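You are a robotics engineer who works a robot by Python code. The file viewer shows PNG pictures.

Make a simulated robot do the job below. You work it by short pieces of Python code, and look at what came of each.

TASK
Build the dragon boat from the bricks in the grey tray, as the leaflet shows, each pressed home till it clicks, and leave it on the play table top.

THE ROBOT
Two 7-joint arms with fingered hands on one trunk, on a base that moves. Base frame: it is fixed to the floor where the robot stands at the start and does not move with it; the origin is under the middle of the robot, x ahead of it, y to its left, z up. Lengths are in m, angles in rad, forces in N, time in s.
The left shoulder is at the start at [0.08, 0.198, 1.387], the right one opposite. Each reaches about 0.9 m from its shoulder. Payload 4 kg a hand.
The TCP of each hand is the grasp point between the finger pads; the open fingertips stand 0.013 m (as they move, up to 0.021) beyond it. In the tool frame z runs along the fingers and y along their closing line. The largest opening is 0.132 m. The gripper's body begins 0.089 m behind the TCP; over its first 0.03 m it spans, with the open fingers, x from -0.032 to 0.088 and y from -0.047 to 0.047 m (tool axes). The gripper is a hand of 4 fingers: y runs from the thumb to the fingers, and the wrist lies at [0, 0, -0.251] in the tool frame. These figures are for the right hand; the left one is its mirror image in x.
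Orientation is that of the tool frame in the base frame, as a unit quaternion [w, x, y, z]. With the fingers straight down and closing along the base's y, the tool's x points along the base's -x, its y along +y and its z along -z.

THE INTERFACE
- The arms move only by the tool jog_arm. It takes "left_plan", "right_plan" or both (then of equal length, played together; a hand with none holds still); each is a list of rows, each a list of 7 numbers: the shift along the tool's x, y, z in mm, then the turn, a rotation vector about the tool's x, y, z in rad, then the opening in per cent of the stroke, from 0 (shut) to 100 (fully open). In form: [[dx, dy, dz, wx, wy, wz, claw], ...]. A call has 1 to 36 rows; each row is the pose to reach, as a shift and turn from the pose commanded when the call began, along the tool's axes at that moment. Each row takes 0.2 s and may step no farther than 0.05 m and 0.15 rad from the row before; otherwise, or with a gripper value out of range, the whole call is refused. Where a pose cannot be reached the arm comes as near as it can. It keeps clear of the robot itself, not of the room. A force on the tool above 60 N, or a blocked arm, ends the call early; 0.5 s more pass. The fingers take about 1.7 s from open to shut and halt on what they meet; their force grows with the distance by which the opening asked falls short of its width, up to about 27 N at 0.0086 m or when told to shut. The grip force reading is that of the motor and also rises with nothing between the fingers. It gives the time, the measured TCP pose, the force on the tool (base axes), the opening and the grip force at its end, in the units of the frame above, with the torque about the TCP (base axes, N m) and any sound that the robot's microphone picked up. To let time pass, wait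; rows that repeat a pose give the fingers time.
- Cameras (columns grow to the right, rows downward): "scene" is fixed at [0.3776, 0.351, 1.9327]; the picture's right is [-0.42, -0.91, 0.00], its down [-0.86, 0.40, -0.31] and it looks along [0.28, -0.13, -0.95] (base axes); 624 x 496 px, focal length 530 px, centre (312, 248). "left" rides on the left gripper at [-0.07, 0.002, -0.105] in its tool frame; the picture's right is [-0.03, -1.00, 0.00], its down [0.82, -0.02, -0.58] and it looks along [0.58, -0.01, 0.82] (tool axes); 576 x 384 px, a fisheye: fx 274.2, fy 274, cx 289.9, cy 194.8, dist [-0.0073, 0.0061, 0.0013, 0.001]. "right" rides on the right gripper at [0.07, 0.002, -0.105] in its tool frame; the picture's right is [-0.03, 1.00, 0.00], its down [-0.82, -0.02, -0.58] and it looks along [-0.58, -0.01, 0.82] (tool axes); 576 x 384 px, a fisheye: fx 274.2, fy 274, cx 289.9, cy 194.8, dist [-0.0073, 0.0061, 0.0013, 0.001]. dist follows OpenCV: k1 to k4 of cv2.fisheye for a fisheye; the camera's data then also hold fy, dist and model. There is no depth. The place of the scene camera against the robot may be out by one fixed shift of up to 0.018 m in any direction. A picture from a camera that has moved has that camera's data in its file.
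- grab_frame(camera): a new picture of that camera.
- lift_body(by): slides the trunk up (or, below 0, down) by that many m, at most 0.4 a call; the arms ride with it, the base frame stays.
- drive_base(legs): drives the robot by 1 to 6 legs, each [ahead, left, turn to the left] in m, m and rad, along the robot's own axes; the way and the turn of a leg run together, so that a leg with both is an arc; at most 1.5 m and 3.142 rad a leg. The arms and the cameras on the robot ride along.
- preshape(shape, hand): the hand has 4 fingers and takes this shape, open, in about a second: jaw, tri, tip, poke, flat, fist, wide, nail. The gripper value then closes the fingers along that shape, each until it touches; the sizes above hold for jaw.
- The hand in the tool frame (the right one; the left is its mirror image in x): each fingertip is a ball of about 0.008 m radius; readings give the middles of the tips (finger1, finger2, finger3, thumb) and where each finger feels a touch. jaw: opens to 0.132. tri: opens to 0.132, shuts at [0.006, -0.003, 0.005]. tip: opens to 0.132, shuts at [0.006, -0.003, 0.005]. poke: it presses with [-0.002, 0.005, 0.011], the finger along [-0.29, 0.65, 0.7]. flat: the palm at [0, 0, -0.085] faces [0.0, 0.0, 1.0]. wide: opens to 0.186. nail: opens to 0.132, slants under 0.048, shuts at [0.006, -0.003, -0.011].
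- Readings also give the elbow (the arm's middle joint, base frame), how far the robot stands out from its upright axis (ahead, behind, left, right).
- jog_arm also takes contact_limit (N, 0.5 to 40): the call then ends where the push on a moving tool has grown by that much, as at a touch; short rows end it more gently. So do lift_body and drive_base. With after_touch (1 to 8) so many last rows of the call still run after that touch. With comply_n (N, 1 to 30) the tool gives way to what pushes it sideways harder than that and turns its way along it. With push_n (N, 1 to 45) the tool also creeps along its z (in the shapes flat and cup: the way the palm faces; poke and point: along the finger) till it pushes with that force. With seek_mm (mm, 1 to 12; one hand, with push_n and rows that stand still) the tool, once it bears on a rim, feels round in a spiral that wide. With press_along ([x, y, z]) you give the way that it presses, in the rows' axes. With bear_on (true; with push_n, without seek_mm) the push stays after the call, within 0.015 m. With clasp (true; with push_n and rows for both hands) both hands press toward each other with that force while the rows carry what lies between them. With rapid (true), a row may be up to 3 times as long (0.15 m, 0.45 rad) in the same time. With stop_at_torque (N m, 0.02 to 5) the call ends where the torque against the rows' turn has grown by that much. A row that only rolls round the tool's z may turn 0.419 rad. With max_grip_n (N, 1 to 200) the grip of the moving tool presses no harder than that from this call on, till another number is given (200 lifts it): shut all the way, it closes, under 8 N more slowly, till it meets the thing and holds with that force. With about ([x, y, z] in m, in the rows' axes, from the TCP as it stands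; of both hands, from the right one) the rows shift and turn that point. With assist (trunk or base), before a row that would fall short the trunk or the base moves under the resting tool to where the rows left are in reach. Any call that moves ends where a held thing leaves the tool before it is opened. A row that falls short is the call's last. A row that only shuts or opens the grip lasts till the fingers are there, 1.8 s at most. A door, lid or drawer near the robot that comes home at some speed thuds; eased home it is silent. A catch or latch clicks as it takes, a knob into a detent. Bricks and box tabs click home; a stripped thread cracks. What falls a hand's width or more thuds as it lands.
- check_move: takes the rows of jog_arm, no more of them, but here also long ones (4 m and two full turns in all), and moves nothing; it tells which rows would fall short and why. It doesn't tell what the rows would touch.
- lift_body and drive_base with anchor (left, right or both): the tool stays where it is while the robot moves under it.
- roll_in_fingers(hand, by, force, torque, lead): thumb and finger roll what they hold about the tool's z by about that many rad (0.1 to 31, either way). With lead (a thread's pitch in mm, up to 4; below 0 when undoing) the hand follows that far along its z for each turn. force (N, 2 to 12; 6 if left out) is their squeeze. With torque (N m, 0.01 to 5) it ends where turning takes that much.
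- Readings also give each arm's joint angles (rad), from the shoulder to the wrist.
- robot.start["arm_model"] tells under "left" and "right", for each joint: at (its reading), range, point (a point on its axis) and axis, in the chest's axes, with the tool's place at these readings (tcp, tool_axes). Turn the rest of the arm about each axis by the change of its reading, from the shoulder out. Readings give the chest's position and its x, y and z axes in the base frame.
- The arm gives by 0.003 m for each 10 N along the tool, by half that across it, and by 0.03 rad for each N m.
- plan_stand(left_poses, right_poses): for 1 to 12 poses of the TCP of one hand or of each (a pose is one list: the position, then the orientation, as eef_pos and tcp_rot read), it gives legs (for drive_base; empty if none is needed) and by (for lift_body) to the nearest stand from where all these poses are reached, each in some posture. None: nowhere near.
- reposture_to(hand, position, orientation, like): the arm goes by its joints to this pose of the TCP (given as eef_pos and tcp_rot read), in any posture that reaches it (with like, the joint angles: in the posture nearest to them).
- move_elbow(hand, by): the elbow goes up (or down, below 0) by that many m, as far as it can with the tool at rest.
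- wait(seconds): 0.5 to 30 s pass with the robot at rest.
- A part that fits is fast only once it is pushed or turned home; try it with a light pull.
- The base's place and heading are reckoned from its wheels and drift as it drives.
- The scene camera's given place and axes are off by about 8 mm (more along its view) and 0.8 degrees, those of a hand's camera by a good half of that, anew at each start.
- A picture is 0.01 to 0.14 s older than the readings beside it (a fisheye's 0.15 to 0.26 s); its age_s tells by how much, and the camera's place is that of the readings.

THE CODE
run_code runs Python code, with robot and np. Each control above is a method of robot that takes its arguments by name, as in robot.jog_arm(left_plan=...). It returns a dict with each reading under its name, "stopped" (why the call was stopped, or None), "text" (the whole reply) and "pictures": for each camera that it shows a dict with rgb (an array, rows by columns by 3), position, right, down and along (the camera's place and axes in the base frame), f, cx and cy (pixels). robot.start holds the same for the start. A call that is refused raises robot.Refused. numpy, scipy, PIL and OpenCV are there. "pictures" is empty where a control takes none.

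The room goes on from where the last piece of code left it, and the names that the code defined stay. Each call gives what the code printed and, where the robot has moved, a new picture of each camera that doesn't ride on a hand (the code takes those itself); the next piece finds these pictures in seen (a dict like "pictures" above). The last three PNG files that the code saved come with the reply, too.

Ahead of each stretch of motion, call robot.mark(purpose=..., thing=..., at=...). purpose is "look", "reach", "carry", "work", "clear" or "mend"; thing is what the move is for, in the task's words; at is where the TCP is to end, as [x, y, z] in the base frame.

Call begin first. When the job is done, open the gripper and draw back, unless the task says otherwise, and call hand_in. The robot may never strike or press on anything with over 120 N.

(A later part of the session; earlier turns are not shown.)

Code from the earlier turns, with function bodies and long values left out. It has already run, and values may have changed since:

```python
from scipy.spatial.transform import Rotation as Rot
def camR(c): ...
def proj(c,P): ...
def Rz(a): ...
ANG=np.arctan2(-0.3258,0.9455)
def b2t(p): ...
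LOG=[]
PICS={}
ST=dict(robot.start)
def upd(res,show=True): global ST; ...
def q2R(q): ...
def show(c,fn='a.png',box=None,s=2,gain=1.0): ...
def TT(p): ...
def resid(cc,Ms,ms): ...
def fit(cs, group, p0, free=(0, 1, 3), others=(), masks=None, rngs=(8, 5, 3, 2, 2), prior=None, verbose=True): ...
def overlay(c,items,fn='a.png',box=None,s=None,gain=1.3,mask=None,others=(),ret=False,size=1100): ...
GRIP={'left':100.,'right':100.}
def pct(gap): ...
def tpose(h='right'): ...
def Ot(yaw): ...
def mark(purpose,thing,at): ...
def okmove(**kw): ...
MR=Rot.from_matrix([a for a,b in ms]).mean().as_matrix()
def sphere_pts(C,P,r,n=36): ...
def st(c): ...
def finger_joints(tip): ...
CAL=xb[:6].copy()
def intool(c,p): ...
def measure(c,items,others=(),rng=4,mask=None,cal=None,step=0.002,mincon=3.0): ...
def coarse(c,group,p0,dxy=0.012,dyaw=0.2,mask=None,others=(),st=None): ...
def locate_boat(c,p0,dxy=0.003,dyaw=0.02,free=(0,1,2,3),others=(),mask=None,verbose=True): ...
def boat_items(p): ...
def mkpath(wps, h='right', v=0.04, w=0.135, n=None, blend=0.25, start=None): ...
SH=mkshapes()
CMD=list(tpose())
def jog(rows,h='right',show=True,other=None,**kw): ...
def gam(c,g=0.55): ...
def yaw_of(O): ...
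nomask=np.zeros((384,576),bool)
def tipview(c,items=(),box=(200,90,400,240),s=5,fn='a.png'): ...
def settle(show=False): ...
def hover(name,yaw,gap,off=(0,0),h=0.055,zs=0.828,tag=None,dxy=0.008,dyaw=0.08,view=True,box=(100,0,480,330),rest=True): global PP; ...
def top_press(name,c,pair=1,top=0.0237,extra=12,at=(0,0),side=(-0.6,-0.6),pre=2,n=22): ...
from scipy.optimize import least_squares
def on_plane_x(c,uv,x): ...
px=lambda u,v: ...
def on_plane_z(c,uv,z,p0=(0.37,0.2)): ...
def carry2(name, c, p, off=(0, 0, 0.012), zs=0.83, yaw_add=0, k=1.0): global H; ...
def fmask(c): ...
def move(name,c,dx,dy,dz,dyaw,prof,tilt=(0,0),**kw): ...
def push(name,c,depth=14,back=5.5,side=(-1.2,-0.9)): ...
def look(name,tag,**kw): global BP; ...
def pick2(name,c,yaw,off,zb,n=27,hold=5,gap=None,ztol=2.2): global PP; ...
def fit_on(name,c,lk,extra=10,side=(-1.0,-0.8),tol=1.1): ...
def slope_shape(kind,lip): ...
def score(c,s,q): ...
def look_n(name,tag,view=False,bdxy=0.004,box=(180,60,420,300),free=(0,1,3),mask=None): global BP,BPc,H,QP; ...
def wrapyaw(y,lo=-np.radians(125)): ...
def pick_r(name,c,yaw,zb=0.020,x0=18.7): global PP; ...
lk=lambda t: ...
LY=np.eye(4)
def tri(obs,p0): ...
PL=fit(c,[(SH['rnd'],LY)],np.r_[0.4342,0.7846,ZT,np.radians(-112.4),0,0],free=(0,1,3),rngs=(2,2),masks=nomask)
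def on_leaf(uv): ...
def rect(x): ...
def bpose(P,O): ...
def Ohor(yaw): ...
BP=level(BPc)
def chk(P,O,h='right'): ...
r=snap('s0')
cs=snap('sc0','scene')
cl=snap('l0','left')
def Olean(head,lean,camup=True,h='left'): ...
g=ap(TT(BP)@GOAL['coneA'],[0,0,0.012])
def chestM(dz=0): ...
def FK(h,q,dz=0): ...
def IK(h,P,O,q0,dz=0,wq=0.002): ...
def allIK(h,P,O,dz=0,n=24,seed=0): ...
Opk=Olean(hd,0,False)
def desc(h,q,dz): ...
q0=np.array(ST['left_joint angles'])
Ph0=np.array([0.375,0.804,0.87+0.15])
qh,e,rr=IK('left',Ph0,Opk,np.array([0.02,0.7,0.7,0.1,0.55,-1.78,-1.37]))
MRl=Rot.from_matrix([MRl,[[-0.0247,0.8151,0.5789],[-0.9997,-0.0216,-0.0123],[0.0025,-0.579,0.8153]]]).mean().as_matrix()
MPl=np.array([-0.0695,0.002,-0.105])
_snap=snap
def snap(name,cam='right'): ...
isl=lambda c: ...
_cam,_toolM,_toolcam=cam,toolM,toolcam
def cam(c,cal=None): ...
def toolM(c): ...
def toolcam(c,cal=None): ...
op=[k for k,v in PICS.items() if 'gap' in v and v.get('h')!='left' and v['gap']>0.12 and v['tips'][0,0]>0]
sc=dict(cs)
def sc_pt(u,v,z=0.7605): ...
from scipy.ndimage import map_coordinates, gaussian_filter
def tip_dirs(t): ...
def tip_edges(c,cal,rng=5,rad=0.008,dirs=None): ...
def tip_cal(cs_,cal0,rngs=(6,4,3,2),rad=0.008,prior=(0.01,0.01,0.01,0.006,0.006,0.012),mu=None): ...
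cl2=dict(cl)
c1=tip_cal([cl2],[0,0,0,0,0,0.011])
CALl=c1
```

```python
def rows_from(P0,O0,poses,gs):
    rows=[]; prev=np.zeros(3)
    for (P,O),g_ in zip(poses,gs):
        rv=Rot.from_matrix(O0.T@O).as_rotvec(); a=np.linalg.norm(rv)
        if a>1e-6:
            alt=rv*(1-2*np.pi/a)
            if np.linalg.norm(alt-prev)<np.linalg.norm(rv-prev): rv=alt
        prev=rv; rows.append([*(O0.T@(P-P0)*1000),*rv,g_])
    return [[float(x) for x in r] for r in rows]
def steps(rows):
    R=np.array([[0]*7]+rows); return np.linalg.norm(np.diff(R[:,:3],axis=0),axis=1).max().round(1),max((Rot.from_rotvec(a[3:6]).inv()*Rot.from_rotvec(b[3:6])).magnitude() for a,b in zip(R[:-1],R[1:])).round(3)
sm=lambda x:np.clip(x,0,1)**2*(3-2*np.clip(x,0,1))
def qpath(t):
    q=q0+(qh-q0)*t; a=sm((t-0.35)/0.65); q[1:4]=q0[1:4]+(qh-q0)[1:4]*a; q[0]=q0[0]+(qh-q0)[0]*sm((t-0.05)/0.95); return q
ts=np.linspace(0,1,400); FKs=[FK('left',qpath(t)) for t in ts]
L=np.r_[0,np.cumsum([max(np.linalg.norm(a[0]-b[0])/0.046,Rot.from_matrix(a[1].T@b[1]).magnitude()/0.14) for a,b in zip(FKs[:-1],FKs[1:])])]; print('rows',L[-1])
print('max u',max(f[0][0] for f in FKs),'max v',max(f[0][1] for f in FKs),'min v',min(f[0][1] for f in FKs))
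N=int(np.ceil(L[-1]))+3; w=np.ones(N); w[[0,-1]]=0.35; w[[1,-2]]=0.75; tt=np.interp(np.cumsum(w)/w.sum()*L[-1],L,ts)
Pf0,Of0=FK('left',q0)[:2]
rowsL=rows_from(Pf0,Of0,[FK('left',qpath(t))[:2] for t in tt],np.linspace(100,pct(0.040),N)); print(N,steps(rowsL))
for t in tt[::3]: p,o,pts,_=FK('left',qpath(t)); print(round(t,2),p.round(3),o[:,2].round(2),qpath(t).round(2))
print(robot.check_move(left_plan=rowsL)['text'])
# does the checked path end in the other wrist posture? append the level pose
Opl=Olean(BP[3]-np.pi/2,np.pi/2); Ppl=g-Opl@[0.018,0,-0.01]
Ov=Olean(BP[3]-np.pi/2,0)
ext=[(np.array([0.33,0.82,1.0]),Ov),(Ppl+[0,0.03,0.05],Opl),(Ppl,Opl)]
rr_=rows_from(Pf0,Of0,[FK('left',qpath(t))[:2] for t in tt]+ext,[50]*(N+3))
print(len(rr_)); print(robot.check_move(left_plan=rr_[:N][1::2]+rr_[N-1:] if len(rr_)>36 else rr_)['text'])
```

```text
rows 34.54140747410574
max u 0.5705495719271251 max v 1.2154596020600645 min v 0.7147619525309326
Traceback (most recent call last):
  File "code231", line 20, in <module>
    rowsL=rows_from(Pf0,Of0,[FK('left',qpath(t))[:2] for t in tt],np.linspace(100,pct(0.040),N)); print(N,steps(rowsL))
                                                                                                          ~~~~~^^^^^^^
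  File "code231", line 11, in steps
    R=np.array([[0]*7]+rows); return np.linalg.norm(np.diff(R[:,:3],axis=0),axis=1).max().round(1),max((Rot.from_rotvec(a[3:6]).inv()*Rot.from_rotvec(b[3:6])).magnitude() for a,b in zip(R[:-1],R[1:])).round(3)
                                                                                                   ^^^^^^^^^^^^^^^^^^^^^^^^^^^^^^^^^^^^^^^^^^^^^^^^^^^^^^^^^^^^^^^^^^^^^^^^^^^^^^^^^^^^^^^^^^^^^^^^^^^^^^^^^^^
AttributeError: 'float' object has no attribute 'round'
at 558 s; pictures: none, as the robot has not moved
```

```python
def steps(rows):
    R=np.array([[0]*7]+rows); return round(np.linalg.norm(np.diff(R[:,:3],axis=0),axis=1).max(),1),round(max((Rot.from_rotvec(a[3:6]).inv()*Rot.from_rotvec(b[3:6])).magnitude() for a,b in zip(R[:-1],R[1:])),3)
Ph0=np.array([0.335,0.815,1.0])
qh,e,rr=IK('left',Ph0,Opk,np.array([0.02,0.6,0.9,0.1,0.75,-2.1,-1.2])); print(qh,e,rr)
def qpath(t):
    q=q0+(qh-q0)*t; a=sm((t-0.5)/0.5); q[1:4]=q0[1:4]+(qh-q0)[1:4]*a; q[3]=q0[3]+(qh-q0)[3]*sm((t-0.1)/0.9); q[2]=q0[2]+(qh-q0)[2]*sm(t/0.7); q[0]=q0[0]+(qh-q0)[0]*sm((t-0.1)/0.9); return q
FKs=[FK('left',qpath(t)) for t in ts]
L=np.r_[0,np.cumsum([max(np.linalg.norm(a[0]-b[0])/0.048,Rot.from_matrix(a[1].T@b[1]).magnitude()/0.145) for a,b in zip(FKs[:-1],FKs[1:])])]; print('rows',L[-1])
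print('max u',max(f[0][0] for f in FKs),'max v',max(f[0][1] for f in FKs),'min v',min(f[0][1] for f in FKs),'min z',min(f[0][2] for f in FKs))
N=min(36,int(np.ceil(L[-1]))+2); w=np.ones(N); w[[0,-1]]=0.45; w[[1,-2]]=0.85; tt=np.interp(np.cumsum(w)/w.sum()*L[-1],L,ts)
Pf0,Of0=FK('left',q0)[:2]
rowsL=rows_from(Pf0,Of0,[FK('left',qpath(t))[:2] for t in tt],np.linspace(100,pct(0.040),N)); print(N,steps(rowsL))
for t in tt[::3]: p,o,pts,_=FK('left',qpath(t)); print(round(t,2),p.round(3),o[:,2].round(2),qpath(t).round(2),pts[5].round(2))
print(robot.check_move(left_plan=rowsL)['text'])
Opl=Olean(BP[3]-np.pi/2,np.pi/2); Ppl=g-Opl@[0.018,0,-0.01]
Ov=Olean(BP[3]-np.pi/2,0)
ext=[(np.array([0.33,0.82,1.0]),Ov),(Ppl+[0,0.03,0.05],Opl),(Ppl,Opl)]
rr_=rows_from(Pf0,Of0,[FK('left',qpath(t))[:2] for t in tt]+ext,[50]*(N+3)); k=len(rr_)-36
if k>0: rr_=rr_[1:2*k+1:2][:k]+rr_[2*k:]
print(len(rr_)); print(robot.check_move(left_plan=rr_)['text'])
```

```text
[ 0.0693  0.4093  1.2617  0.1252  0.8075 -2.2511 -1.1697] 6.41272168589889e-07 2.579953449598105e-06
rows 33.309641293689225
max u 0.5364764594838166 max v 1.223689734026418 min v 0.7222385411095233 min z 0.9322462064725641
36 (np.float64(41.6), 0.14)
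0.01 [0.19  1.095 0.939] [-0.16  0.43 -0.89] [ 0.46  0.09  0.98  0.81  1.86  2.24 -2.5 ] [0.23 0.99 1.16]
0.1 [0.205 1.173 1.002] [-0.1   0.74 -0.67] [ 0.46  0.09  0.99  0.81  1.77  1.87 -2.39] [0.23 0.99 1.17]
0.18 [0.243 1.219 1.094] [ 0.05  0.94 -0.34] [ 0.45  0.09  1.03  0.79  1.68  1.47 -2.27] [0.23 0.98 1.18]
0.27 [0.306 1.215 1.183] [ 0.27  0.96 -0.02] [ 0.42  0.09  1.07  0.75  1.58  1.07 -2.15] [0.24 0.97 1.19]
0.36 [0.384 1.161 1.244] [0.54 0.82 0.21] [ 0.38  0.09  1.12  0.67  1.49  0.67 -2.03] [0.25 0.96 1.19]
0.44 [0.459 1.071 1.262] [0.79 0.54 0.29] [ 0.33  0.09  1.18  0.59  1.4   0.28 -1.92] [0.26 0.93 1.19]
0.53 [0.512 0.963 1.234] [0.96 0.21 0.21] [ 0.28  0.1   1.22  0.49  1.31 -0.1  -1.81] [0.27 0.91 1.18]
0.61 [0.536 0.856 1.188] [ 0.99 -0.12  0.01] [ 0.22  0.13  1.25  0.4   1.22 -0.48 -1.69] [0.29 0.89 1.19]
0.7 [0.526 0.772 1.13 ] [ 0.89 -0.37 -0.27] [ 0.17  0.2   1.26  0.31  1.13 -0.87 -1.58] [0.3  0.86 1.2 ]
0.78 [0.487 0.726 1.071] [ 0.68 -0.46 -0.57] [ 0.13  0.28  1.26  0.22  1.04 -1.27 -1.46] [0.32 0.84 1.22]
0.87 [0.43  0.731 1.026] [ 0.4  -0.37 -0.84] [ 0.09  0.36  1.26  0.16  0.94 -1.67 -1.34] [0.33 0.83 1.24]
0.96 [0.364 0.783 1.002] [ 0.12 -0.13 -0.98] [ 0.07  0.4   1.26  0.13  0.85 -2.08 -1.22] [0.33 0.82 1.25]
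every row is in reach
left fingertips at the last pose, as now bent (base frame): [[0.95, 0.464, 0.993], [0.979, 0.442, 0.993], [1.068, 0.56, 0.993], [1.039, 0.582, 0.993]]
36
left hand would fall short: row 34, 35 (row 34: the arm would meet the other arm; short by 0.003 m and 0.925 rad; another posture of the arm reaches the last pose; with assist the robot looks for a place from which the rows are in reach)
left fingertips at the last pose, as now bent (base frame): [[0.973, 0.381, 0.895], [0.973, 0.381, 0.859], [0.828, 0.413, 0.859], [0.828, 0.413, 0.895]]
at 558 s; pictures: scene
```

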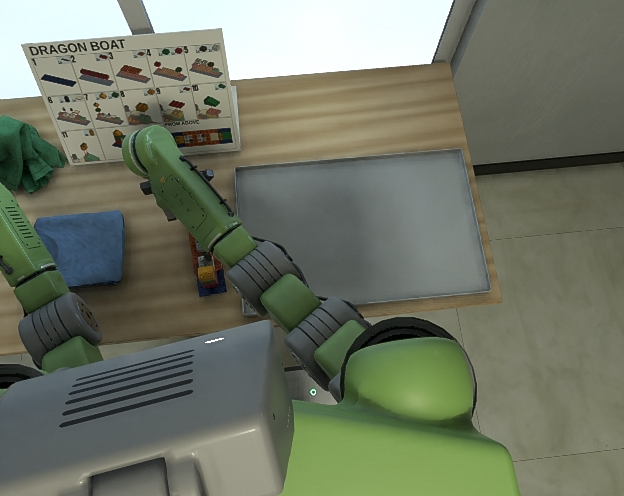

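```python
PR0,OR0=CMD; print(PR0,tpose()[0])
PRp=np.array([0.16,0.50,0.96]); ORp=Ot(np.radians(60))
GRIP['right']=pct(0.014)
rowsR=[[0,0,0,0,0,0,pct(0.014)],[0,0,-0.5,0,0,0,pct(0.014)]]+mkpath([(PR0+[0,0,0.045],None,pct(0.014),0.016),(PRp,ORp,100,0.03)],start=(PR0,OR0)); GRIP['right']=0
print(len(rowsR),steps([[float(x) for x in r] for r in rowsR])); rowsR=[[float(x) for x in r] for r in rowsR]; rowsR+= [rowsR[-1]]*(36-len(rowsR))
print(robot.check_move(left_plan=rowsL,right_plan=rowsR)['text'])
print(robot.check_move(left_plan=rr_,right_plan=rowsR)['text'])
print(np.round(rowsR[:8],2))
```

```text
[0.2619 0.703  0.8665] [0.2621 0.7032 0.8665]
15 (np.float64(27.8), 0.08)
every row is in reach
left fingertips at the last pose, as now bent (base frame): [[0.95, 0.464, 0.993], [0.979, 0.442, 0.993], [1.068, 0.56, 0.993], [1.039, 0.582, 0.993]]
right fingertips at the last pose, as now bent (base frame): [[0.725, 0.263, 0.956], [0.751, 0.289, 0.955], [0.757, 0.281, 0.955], [0.731, 0.257, 0.955]]
every row is in reach
left fingertips at the last pose, as now bent (base frame): [[0.973, 0.381, 0.895], [0.973, 0.381, 0.859], [0.828, 0.413, 0.859], [0.828, 0.413, 0.895]]
right fingertips at the last pose, as now bent (base frame): [[0.725, 0.263, 0.956], [0.751, 0.289, 0.955], [0.757, 0.281, 0.955], [0.731, 0.257, 0.955]]
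[[  0.     0.     0.     0.     0.     0.    10.61]
 [  0.     0.    -0.5    0.     0.     0.    10.61]
 [ -0.01   0.01  -4.59   0.     0.     0.    10.61]
 [ -0.05   0.05 -17.69   0.     0.     0.    10.61]
 [ -0.08   0.1  -32.53   0.     0.     0.    10.61]
 [  6.37   4.64 -44.76   0.     0.     0.02  12.32]
 [ 25.79  18.17 -51.75   0.     0.     0.09  23.03]
 [ 48.13  33.72 -57.57   0.     0.     0.17  33.75]]
at 558 s; pictures: scene
```

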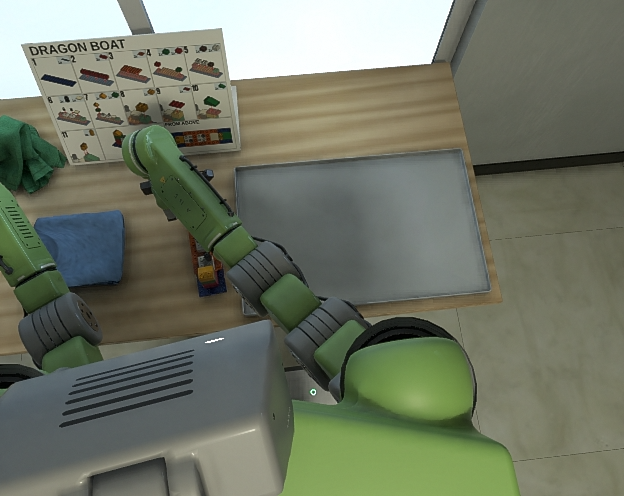

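```python
mark('clear','dragon boat',PRp)
res=jog([rowsR[0]]+rowsR[:15])
settle(); c=snap('rp0'); b=locate_boat(c,BP,0.006,0.04); overlay(gam(c,0.8),boat_items(b),'a.png',gain=1.3,box=(0,0,576,384),s=2)
```

```text
clock: 562.7 | right_force: [-0.5, 0.5, -0.4] | right_moment: [-0.01, 0.04, 0.0] | right_finger_gap: 0.1007 | right_finger_force: 0.0 | right_fingertips: [[0.0176, 0.0619, 0.0061], [-0.0182, 0.062, 0.0054], [-0.0183, -0.0625, 0.0061], [0.0181, -0.0615, 0.0044]] | right joints allow a turn about the tool's z of: [3.316, -2.793] | stops so far: 1
   tcp(table) [0.1602 0.5014 0.9593] yaw 40.97 zaxis [ 0.0084 -0.0054 -1.    ] q [-0.337, -0.431, 1.363, 1.141, 1.826, 2.88, -0.429]
boat fit mm [193.41 667.36 760.44] deg [6.67 0.   0.  ] n 1409 med|r| 0.33
at 563 s; pictures: scene, a.png
```

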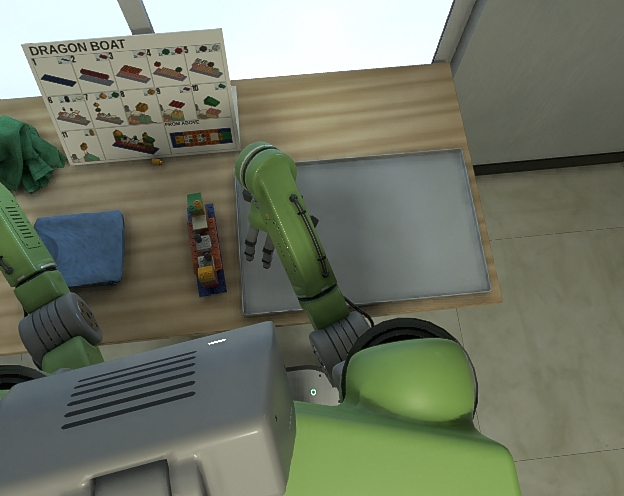

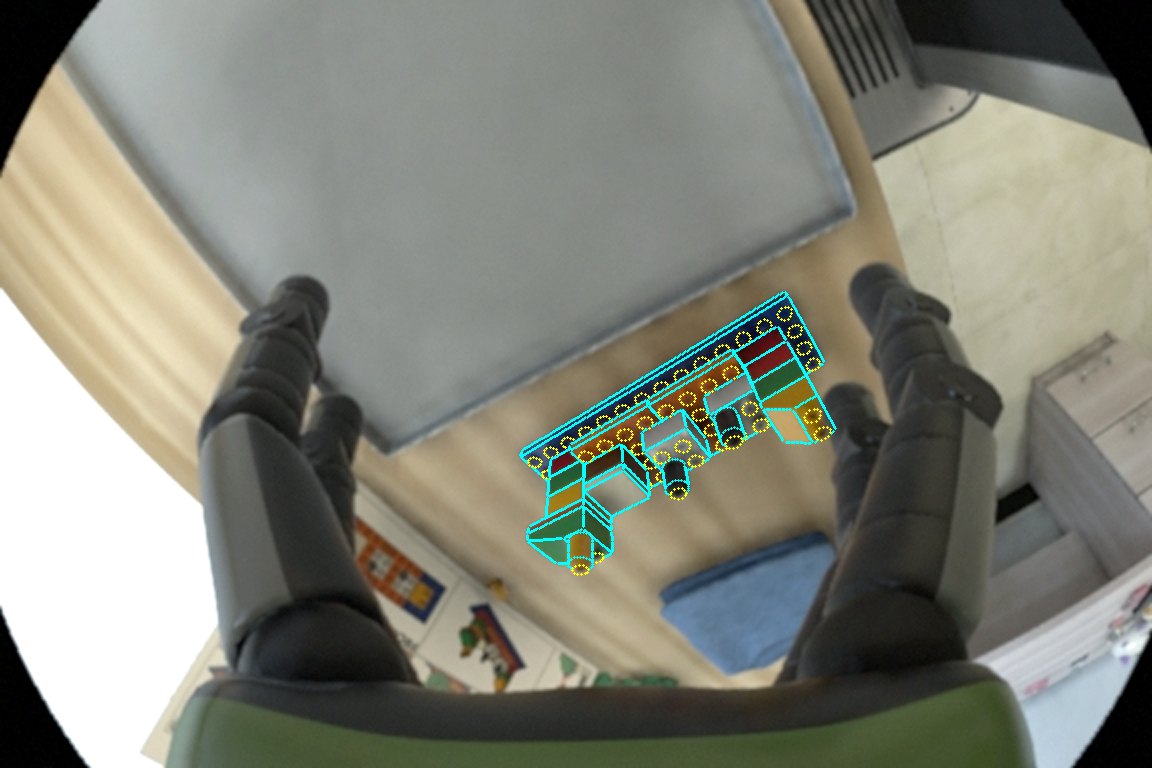

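```python
CMDl=list(st(cl))
def briefl(res):
    txt=res['text'].split('\n'); skip=('right','left_joint','left_elbow','trunk travel','robot x','stands out','chest axes','left_shape','left_tcp_rot','left_eef_pos')
    print(' | '.join(t for t in txt if not t.startswith(skip))); P,O=tpose('left'); print('   L tcp',P,'z',O[:,2].round(3),'x',O[:,0].round(3),'q',ST['left_joint angles'])
def jl(rows,show=True,**kw):
    rows=[[float(x) for x in r] for r in rows]; res=robot.jog_arm(left_plan=rows,**kw); GRIP['left']=rows[-1][6]; LOG.append(res['text']); upd(res,False)
    if show: briefl(res)
    if res['stopped']: print('STOPPED:',res['stopped'])
    P,O=CMDl; r=np.array(rows[-1]); P=P+O@r[:3]/1000; O=O@Rot.from_rotvec(r[3:6]).as_matrix(); Pm,Om=tpose('left')
    if res['stopped'] or 'out of reach' in res['text'] or 'push_n' in kw: P,O=Pm,Om
    CMDl[:]=[P,O]; return res
mark('mend','yellow round brick',Ph0)
print(robot.check_move(left_plan=rowsL)['text'].split('\n')[0])
res=jl(rowsL)
```

```text
every row is in reach
clock: 571.0 | left_force: [-1.3, 0.5, -0.3] | left_moment: [0.0, 0.01, 0.03] | left_finger_gap: 0.0389 | left_finger_force: 0.0 | left_fingertips: [[-0.018, 0.0274, 0.0046], [0.0176, 0.028, 0.0052], [0.0176, -0.0274, 0.0051], [-0.0173, -0.0284, 0.0049]] | left joints allow a turn about the tool's z of: [2.269, -4.189] | chest position: [0.3532, 0.4735, 1.3172] | stops so far: 1
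   L tcp [0.3349 0.8159 0.9961] z [ 0.002 -0.002 -1.   ] x [ 0.951 -0.31   0.003] q [0.073, 0.422, 1.318, 0.021, 0.77, -2.189, -1.215]
at 571 s; pictures: scene
```

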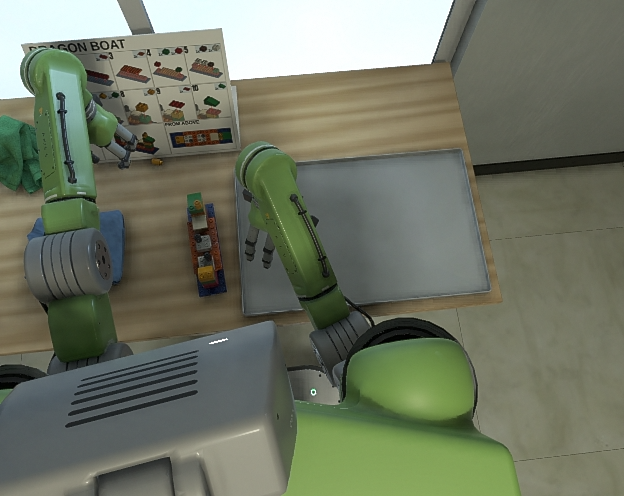

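```python
settle(); la=snap('la','left')
mark('mend','yellow round brick',[0.335,0.816,0.856])
res=robot.lift_body(by=-0.14); LOG.append(res['text']); upd(res,False); briefl(res); print(res['stopped'],tpose()[0])
settle(); lb=snap('lb','left'); CMDl[:]=list(st(lb)); CMD[:]=list(tpose())
PC=[(SH['rnd'],LY)]
overlay(gam(la,0.8),boat_items(BP)+[(SH['rnd'],TT(PL)@LY)],'a.png',gain=1.3,box=(0,0,576,384),s=2)
overlay(gam(lb,0.8),boat_items(BP)+[(SH['rnd'],TT(PL)@LY)],'b.png',gain=1.3,box=(0,0,576,384),s=2)
```

```text
clock: 573.6 | left_force: [0.2, -0.2, -0.4] | left_moment: [0.04, -0.01, 0.0] | left_finger_gap: 0.0389 | left_finger_force: 0.0 | left_fingertips: [[-0.018, 0.0274, 0.0046], [0.0176, 0.028, 0.0052], [0.0176, -0.0274, 0.0051], [-0.0173, -0.0284, 0.0049]] | chest position: [0.3529, 0.4739, 1.1813] | stops so far: 1
   L tcp [0.3361 0.8156 0.8579] z [ 0.002 -0.002 -1.   ] x [ 0.951 -0.31   0.003] q [0.073, 0.414, 1.292, 0.068, 0.784, -2.21, -1.201]
None [0.161  0.4992 0.8202]
at 574 s; pictures: scene, a.png, b.png
```

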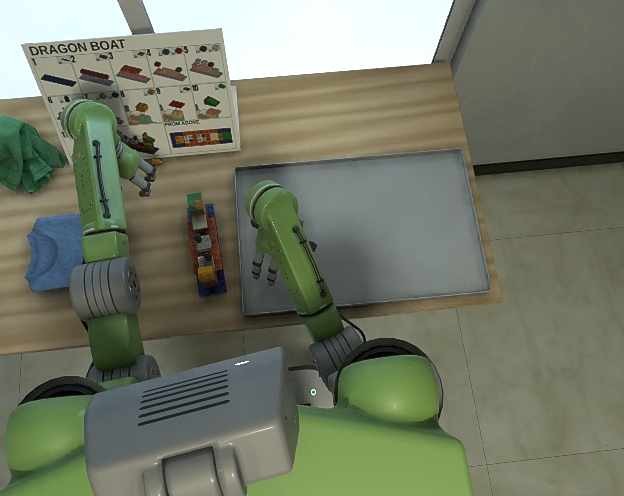

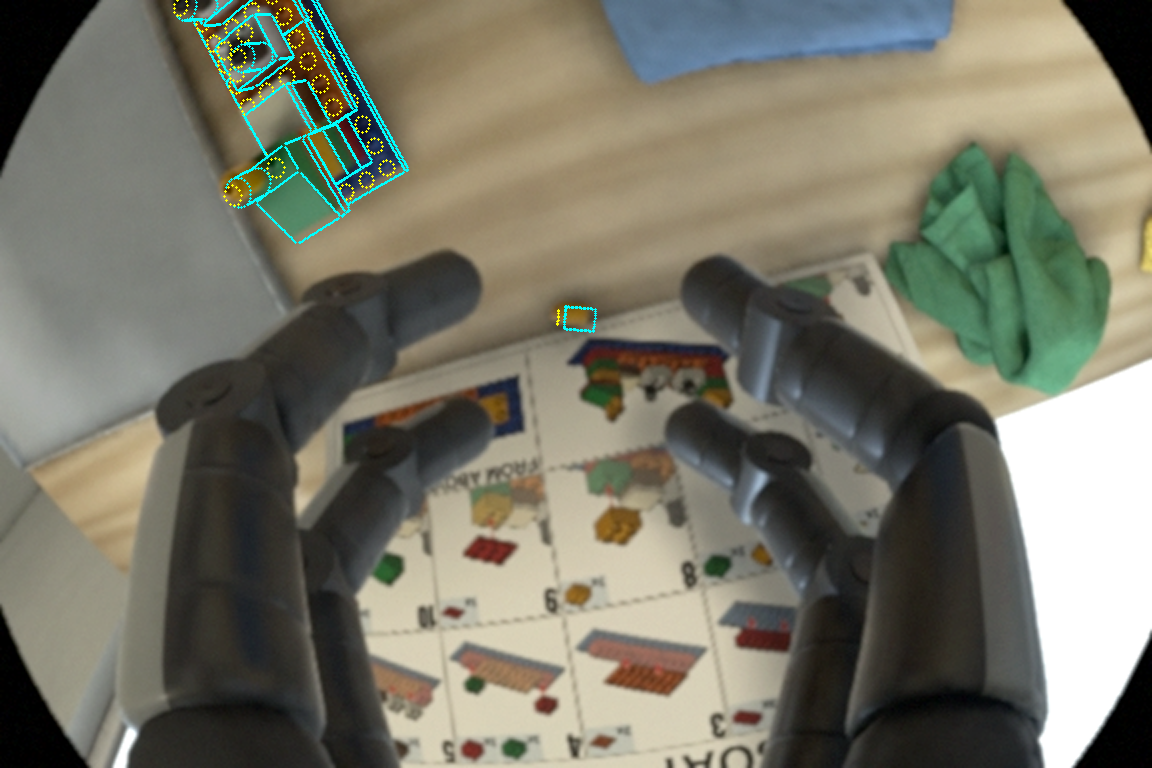

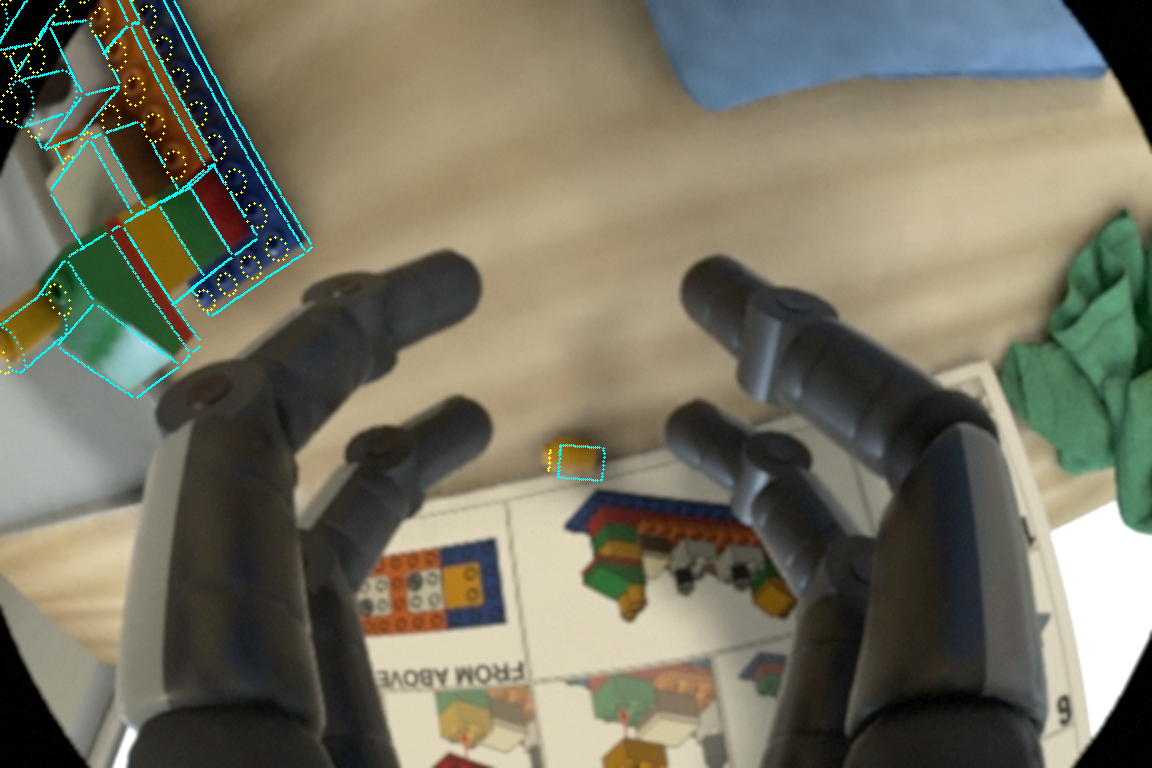

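```python
def symtips(c,z=0.005):
    d=dict(c); t=c['tips']; y=np.abs(t[:,1]).mean(); d['tips']=np.c_[np.sign(t[:,0])*0.018,np.sign(t[:,1])*y,np.full(4,z)]; return d
for cs_ in ([symtips(lb)],[cl2,symtips(la),symtips(lb)]): c2=tip_cal(cs_,CALl,rngs=(3,2,2))
CALl=c2
ba=locate_boat(la,BP,0.008,0.04); bb=locate_boat(lb,ba,0.006,0.04)
ba6=locate_boat(la,ba,0,0,free=(0,1,2,3,4,5)); bb6=locate_boat(lb,bb,0,0,free=(0,1,2,3,4,5))
for c_ in (la,lb):
    p=PL.copy(); p[2]=0.7605; p=coarse(c_,PC,p,0.006,0.2,mask=nomask); p=fit(c_,PC,p,rngs=(2,2),masks=nomask)
pl=p
overlay(gam(lb,0.7),[(SH['rnd'],TT(pl)@LY)],'a.png',gain=1.3,box=(250,200,330,260),s=12)
show(gam(lb,0.7),'b.png',box=(250,200,330,260),s=12,gain=1.3)
overlay(gam(lb,0.8),boat_items(bb6),'c.png',gain=1.3,box=(0,0,200,220),s=4.5)
print(toolM(lb),toolM(la))
```

```text
cal [ 0.0015 -0.0012  0.002   0.0008 -0.0019  0.0148] n 87 med 0.36
cal [0.0183 0.0033 0.0033 0.0003 0.0001 0.0131] n 246 med 0.43
boat fit mm [193.4 670.4 762.7] deg [6.3 0.  0. ] n 1010 med|r| 0.36
boat fit mm [195.09 669.05 759.4 ] deg [6.4 0.  0. ] n 966 med|r| 0.33
boat fit mm [192.38 670.09 762.73] deg [ 5.76 -0.4   1.08] n 977 med|r| 0.32
boat fit mm [194.43 669.66 760.61] deg [ 5.67 -0.34  0.95] n 909 med|r| 0.27
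fit mm [426.67 782.08 760.5 ] deg [-105.13    0.      0.  ] n 52 med|r| 0.33
fit mm [427.62 782.54 760.5 ] deg [-114.36    0.      0.  ] n 39 med|r| 0.47
[[ 0.9509 -0.3096  0.002   0.3348]
 [-0.3096 -0.9509 -0.0005  0.8139]
 [ 0.002  -0.0001 -1.      0.8563]
 [ 0.      0.      0.      1.    ]] [[ 0.951  -0.3091  0.0015  0.3347]
 [-0.3091 -0.951  -0.0004  0.8142]
 [ 0.0016 -0.0001 -1.      0.9959]
 [ 0.      0.      0.      1.    ]]
at 574 s; pictures: a.png, b.png, c.png
```

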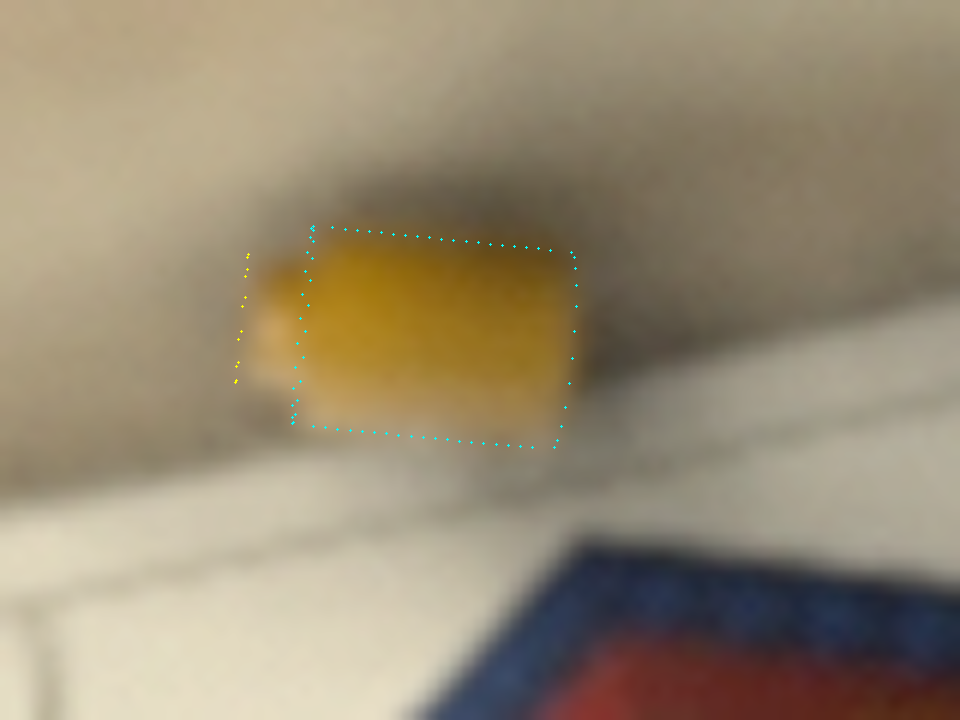

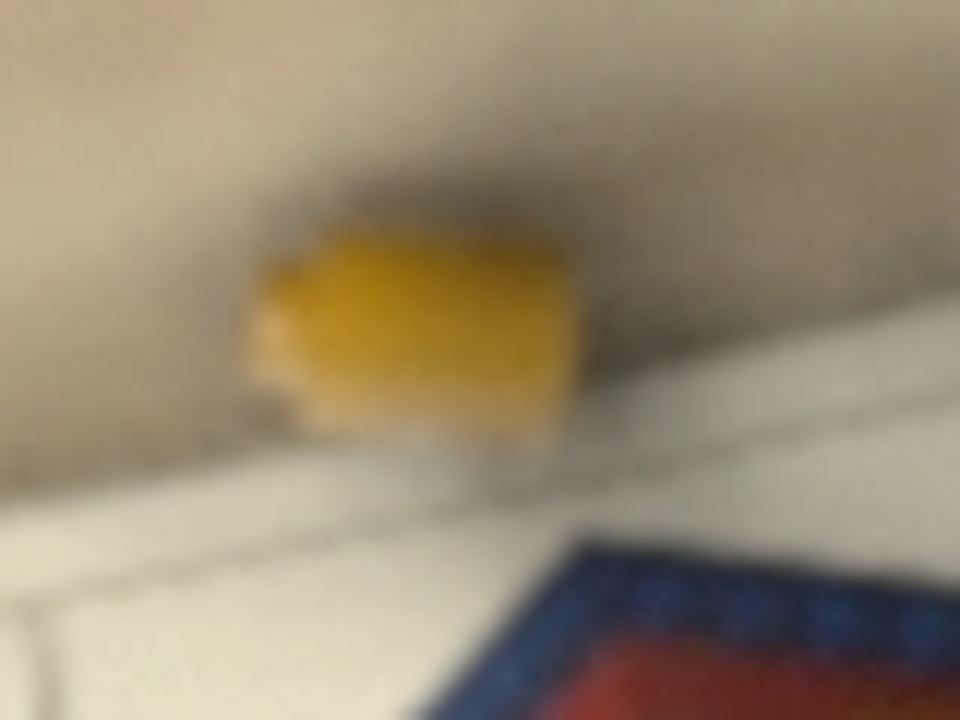

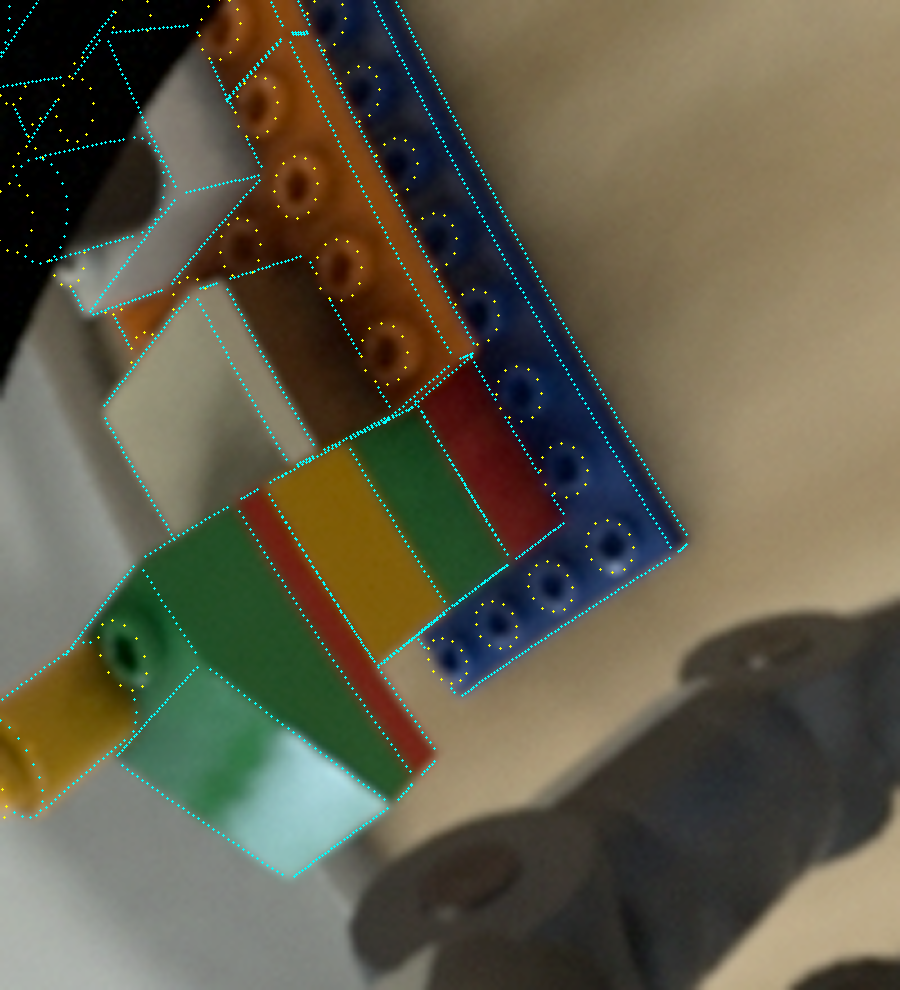

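```python
def joint_cal(tipc,boatc,cal0,b0,it=3,sig_off=0.0008):
    cal=np.array(cal0,float); b=np.array(b0[:4],float); off=np.zeros((len(boatc),3))
    for k in range(it):
        E=[tip_edges(c,cal,3 if k==0 else 2,0.008,dirs=None if c['tips'][0,2]>-0.004 else (lambda t:np.array([0,-np.sign(t[1])*0.93,0.37]))) for c in tipc]
        MS=[]
        for c,o in zip(boatc,off):
            global CALl; CALl=cal
            p=np.r_[b[:3]+o,b[3],0,0]
            if k==0: p=locate_boat(c,p,0.006,0.04,free=(0,1,2,3,4,5),verbose=False)
            MS.append(measure(c,boat_items(p),(),2,fmask(c)))
        def f(x):
            ca=x[:6]; bb=x[6:10]; of=x[10:].reshape(-1,3); r=[]
            for c,es in zip(tipc,E):
                tc=toolcam(c,ca); U=[proj(tc,sphere_pts(tc['position'],t,0.008,48)) for t in c['tips']]
                r.append(0.7*np.array([(U[i][k]-q)@n for i,k,q,n in es]))
            for c,ms,o in zip(boatc,MS,of):
                r.append(0.5*resid(cam(c,ca),[M for s,M in boat_items(np.r_[bb[:3]+o,bb[3],0,0])],ms))
            return np.r_[np.concatenate(r),of.ravel()/sig_off*1.5,ca[:3]/0.007]
        s=least_squares(f,np.r_[cal,b,off.ravel()],loss='soft_l1',f_scale=0.5,x_scale=0.001); cal=s.x[:6]; b=s.x[6:10]; off=s.x[10:].reshape(-1,3)
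        print(cal.round(4),(b*[1000,1000,1000,57.3]).round(2),(off*1000).round(2).tolist())
    CALl=cal; return cal,b
TIPC=[cl2,symtips(la),symtips(lb)]; BOATC=[la,lb]
cal_,bl=joint_cal(TIPC,BOATC,CALl,bb)
for c_ in (la,lb):
    p=PL.copy(); p[2]=bl[2]+0.001; p=coarse(c_,PC,p,0.008,0.2,mask=nomask); p=fit(c_,PC,p,rngs=(2,2),masks=nomask)
pl=fit([la,lb],PC,p,free=(0,1,2,3),rngs=(2,2),masks=[nomask,nomask])
tipview(symtips(lb),[(SH['rnd'],TT(pl)@LY)],box=(170,110,420,270),s=5)
for uv in [(250+0/12,200+497/12),(250+959/12,200+295/12),(495,181),(165,260)]: print(on_plane_z(lb,np.array(uv),0.761,(0.44,0.78)))
```

```text
[ 0.0042  0.0086  0.0046 -0.0004 -0.0015  0.0131] [196.3  669.59 758.77   5.96] [[0.03, 0.16, 0.62], [-0.03, -0.16, -0.62]]
[ 0.0043  0.0086  0.0047 -0.0004 -0.0015  0.013 ] [196.18 669.65 758.85   5.95] [[0.03, 0.16, 0.61], [-0.03, -0.16, -0.61]]
[ 0.0043  0.0082  0.005  -0.0003 -0.0016  0.013 ] [196.09 669.69 758.88   5.92] [[0.03, 0.15, 0.6], [-0.03, -0.15, -0.6]]
fit mm [430.96 781.94 759.88] deg [-106.97    0.      0.  ] n 39 med|r| 0.35
fit mm [430.67 782.24 759.88] deg [-111.88    0.      0.  ] n 47 med|r| 0.42
fit mm [433.81 781.18 755.8 ] deg [-112.81    0.      0.  ] n 93 med|r| 0.37
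[0.4435 0.7418]
[0.4447 0.8206]
[0.446  0.9986]
[0.4467 0.6343]
at 574 s; pictures: a.png
```

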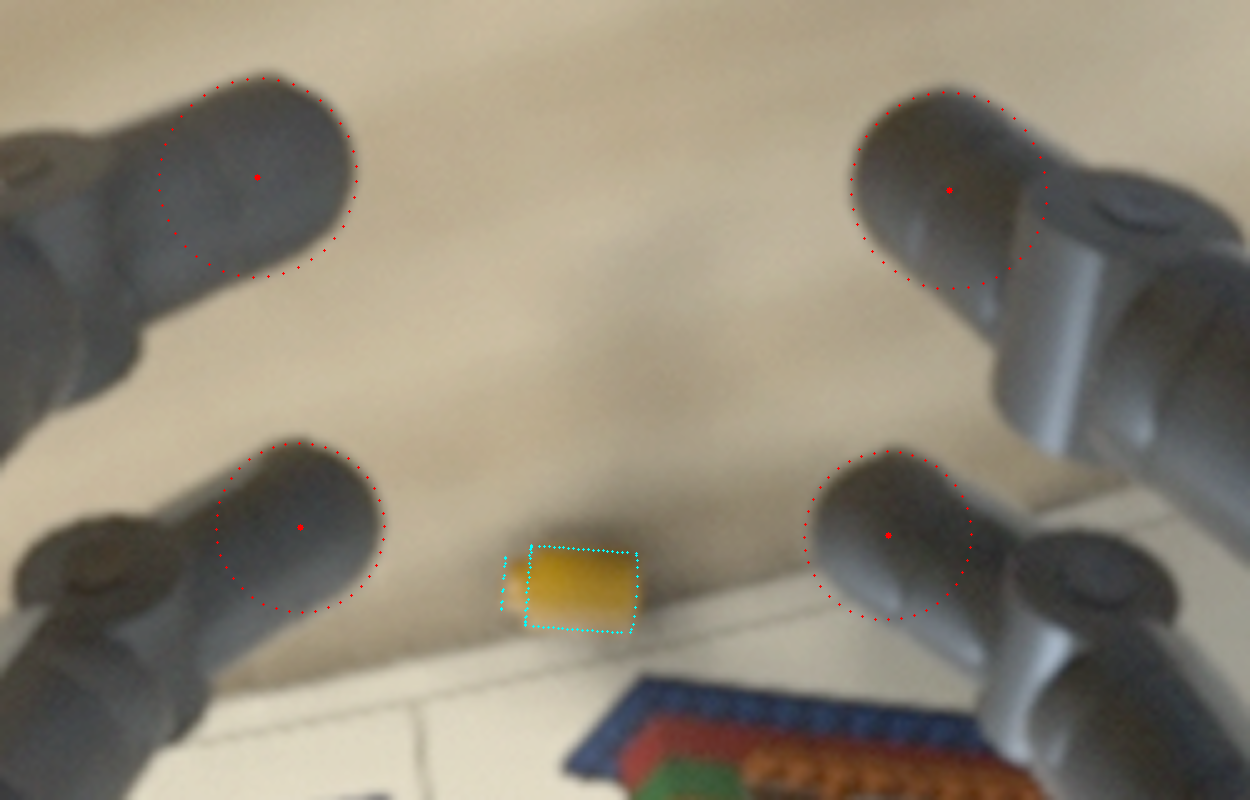

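```python
ZTl=0.7595
pl=fit(lb,PC,np.r_[0.4307,0.7822,ZTl,np.radians(-112)],rngs=(2,2),masks=nomask)
def mid_of(p,k=0.00225): return np.r_[p[:2]+k*np.array([np.cos(p[3]),np.sin(p[3])]),p[2]]
hd=np.radians(-17.5); Opk=Olean(hd,0,False)
Pk=mid_of(pl)-Opk@[0.0185,0,0]; Pk[2]=ZTl+0.0151; print(Pk)
P1=Pk+[-0.003,0.001,0.022]
rows=mkpath([(P1+[-0.01,0.003,0.012],Opk,pct(0.031),0.03),(P1,None,None,0.012)],h='left',start=tuple(CMDl)); print(len(rows))
assert okmove(left_plan=rows+[[*(CMDl[1].T@(Pk-CMDl[0])*1000),*rows[-1][3:]]])
mark('reach','yellow round brick',Pk)
jl(rows+[rows[-1]]); settle(); lc=snap('lc','left'); print(st(lc)[0])
p=coarse(lc,PC,pl,0.005,0.1,mask=nomask); p=fit(lc,PC,p,rngs=(2,2),masks=nomask); print(intool(lc,mid_of(p).tolist()+[p[3]]))
tipview(symtips(lc),[(SH['rnd'],TT(p)@LY)],box=(190,110,400,270),s=6)
```

```text
fit mm [431.   782.13 759.5 ] deg [-112.29    0.      0.  ] n 48 med|r| 0.4
[0.4125 0.7856 0.7746]
6
clock: 576.2 | left_force: [-0.1, -0.5, 0.4] | left_moment: [-0.03, -0.02, 0.01] | left_finger_gap: 0.0296 | left_finger_force: 0.1 | left_fingertips: [[-0.0182, 0.023, 0.0043], [0.0181, 0.0227, 0.0058], [0.0181, -0.0247, 0.0046], [-0.018, -0.0226, 0.0065]] | left joints allow a turn about the tool's z of: [1.745, -4.189] | chest position: [0.3526, 0.4746, 1.175] | stops so far: 1
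   L tcp [0.4088 0.7898 0.7967] z [-0.002 -0.002 -1.   ] x [ 0.953 -0.304 -0.001] q [0.017, 0.894, 0.541, 0.148, 0.627, -1.929, -1.295]
[0.4088 0.7891 0.7965]
fit mm [432.17 783.58 759.5 ] deg [-111.33    0.      0.  ] n 53 med|r| 0.18
(array([23.82,  0.42, 36.93]), array([ -0.01,   0.14, -86.18]))
at 577 s; pictures: scene, a.png
```

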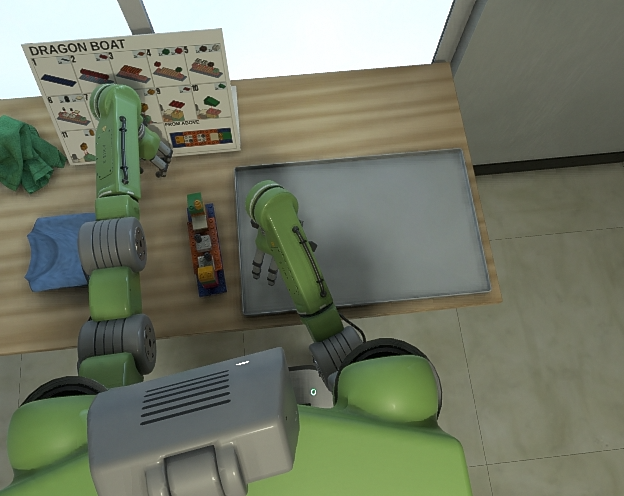

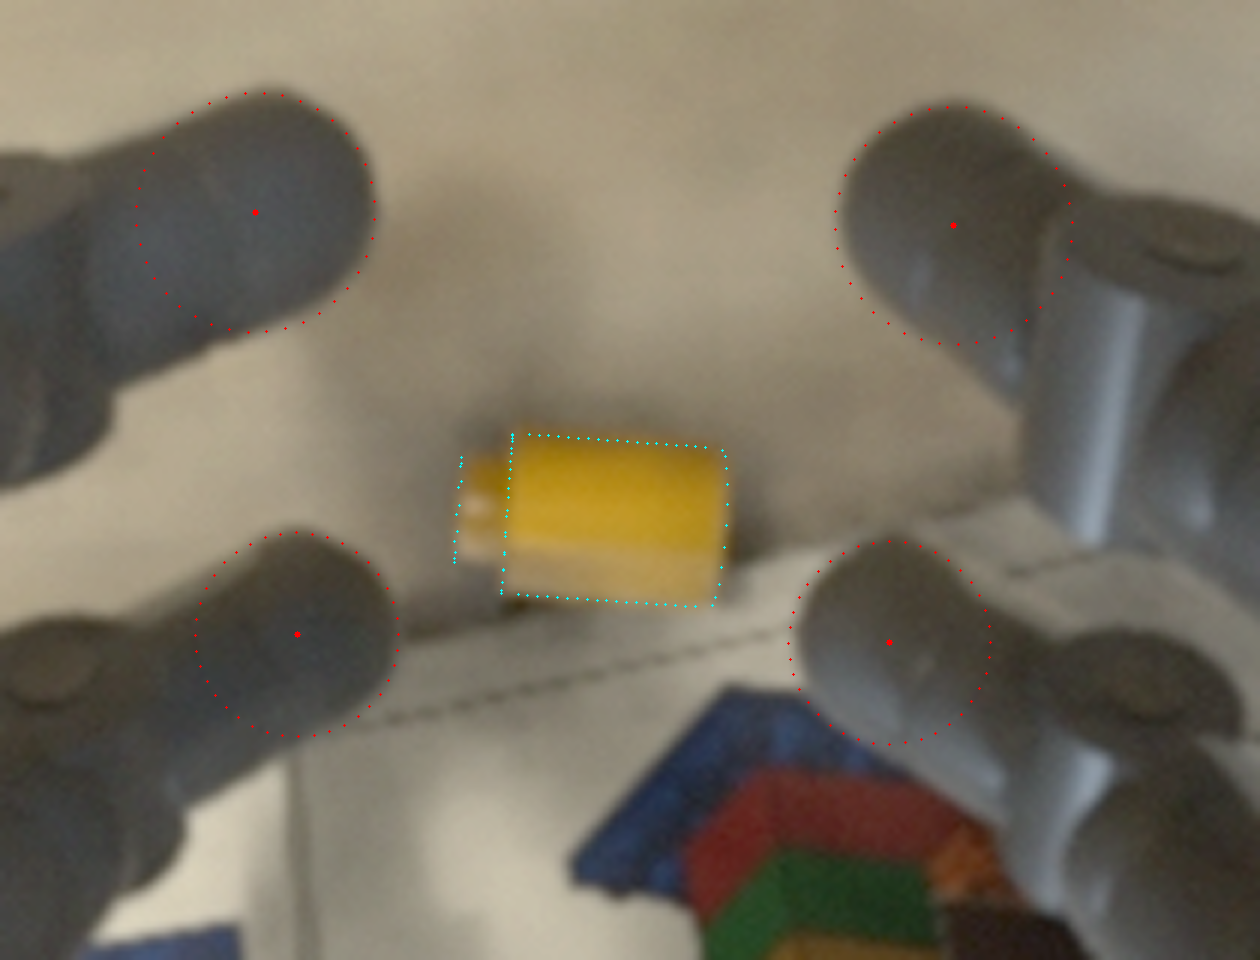

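```python
gl=GRIP['left']; CMDl[:]=list(st(lc))
rows=[[3,0.4,3,0,0,0,gl],[5,0.7,7,0,0,0,gl],[5,0.7,12,0,0,0,gl],[5,0.7,17,0,0,0,gl],[5,0.7,20,0,0,0,gl],[5,0.7,21,0,0,0,gl]]
jl(rows,contact_limit=3); settle(); ld=snap('ld','left'); print(st(ld)[0],ST['left_mean force'],ST.get('left_touch'))
p=coarse(ld,PC,p,0.004,0.1,mask=fmask(ld)); p=fit(ld,PC,p,rngs=(2,2),masks=fmask(ld)); print(intool(ld,mid_of(p).tolist()+[p[3]]))
tipview(symtips(ld),[(SH['rnd'],TT(p)@LY)],box=(190,110,400,270),s=6)
```

```text
clock: 578.9 | left_force: [-0.2, -0.7, -0.7] | left_moment: [0.01, 0.02, -0.02] | left_finger_gap: 0.0304 | left_finger_force: 0.0 | left_fingertips: [[-0.0182, 0.023, 0.0043], [0.0181, 0.0227, 0.0058], [0.0181, -0.0247, 0.0046], [-0.018, -0.0226, 0.0065]] | left_touch: [-, -, [0.0235, -0.0284, 0.0113], -] | left joints allow a turn about the tool's z of: [1.745, -4.363] | chest position: [0.3519, 0.4748, 1.1721] | stops so far: 1 | stopped in row 6 (left hand): the force on the tool changed by as much as was asked; the commanded pose now lies on the row's line, as far along as the tool got
   L tcp [0.4135 0.7853 0.7755] z [-0.002 -0.002 -1.   ] x [ 0.953 -0.302 -0.001] q [0.012, 0.958, 0.394, 0.19, 0.599, -1.873, -1.318]
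STOPPED: stopped in row 6 (left hand): the force on the tool changed by as much as was asked; the commanded pose now lies on the row's line, as far along as the tool got
[0.4141 0.7863 0.7764] [-1.21, 0.45, 0.46] [None, None, [0.0233, -0.0277, 0.0114], None]
fit mm [431.51 783.66 759.5 ] deg [-111.15    0.      0.  ] n 52 med|r| 0.29
(array([17.27, -0.45, 16.83]), array([ -0.15,   0.13, -86.34]))
at 579 s; pictures: scene, a.png
```

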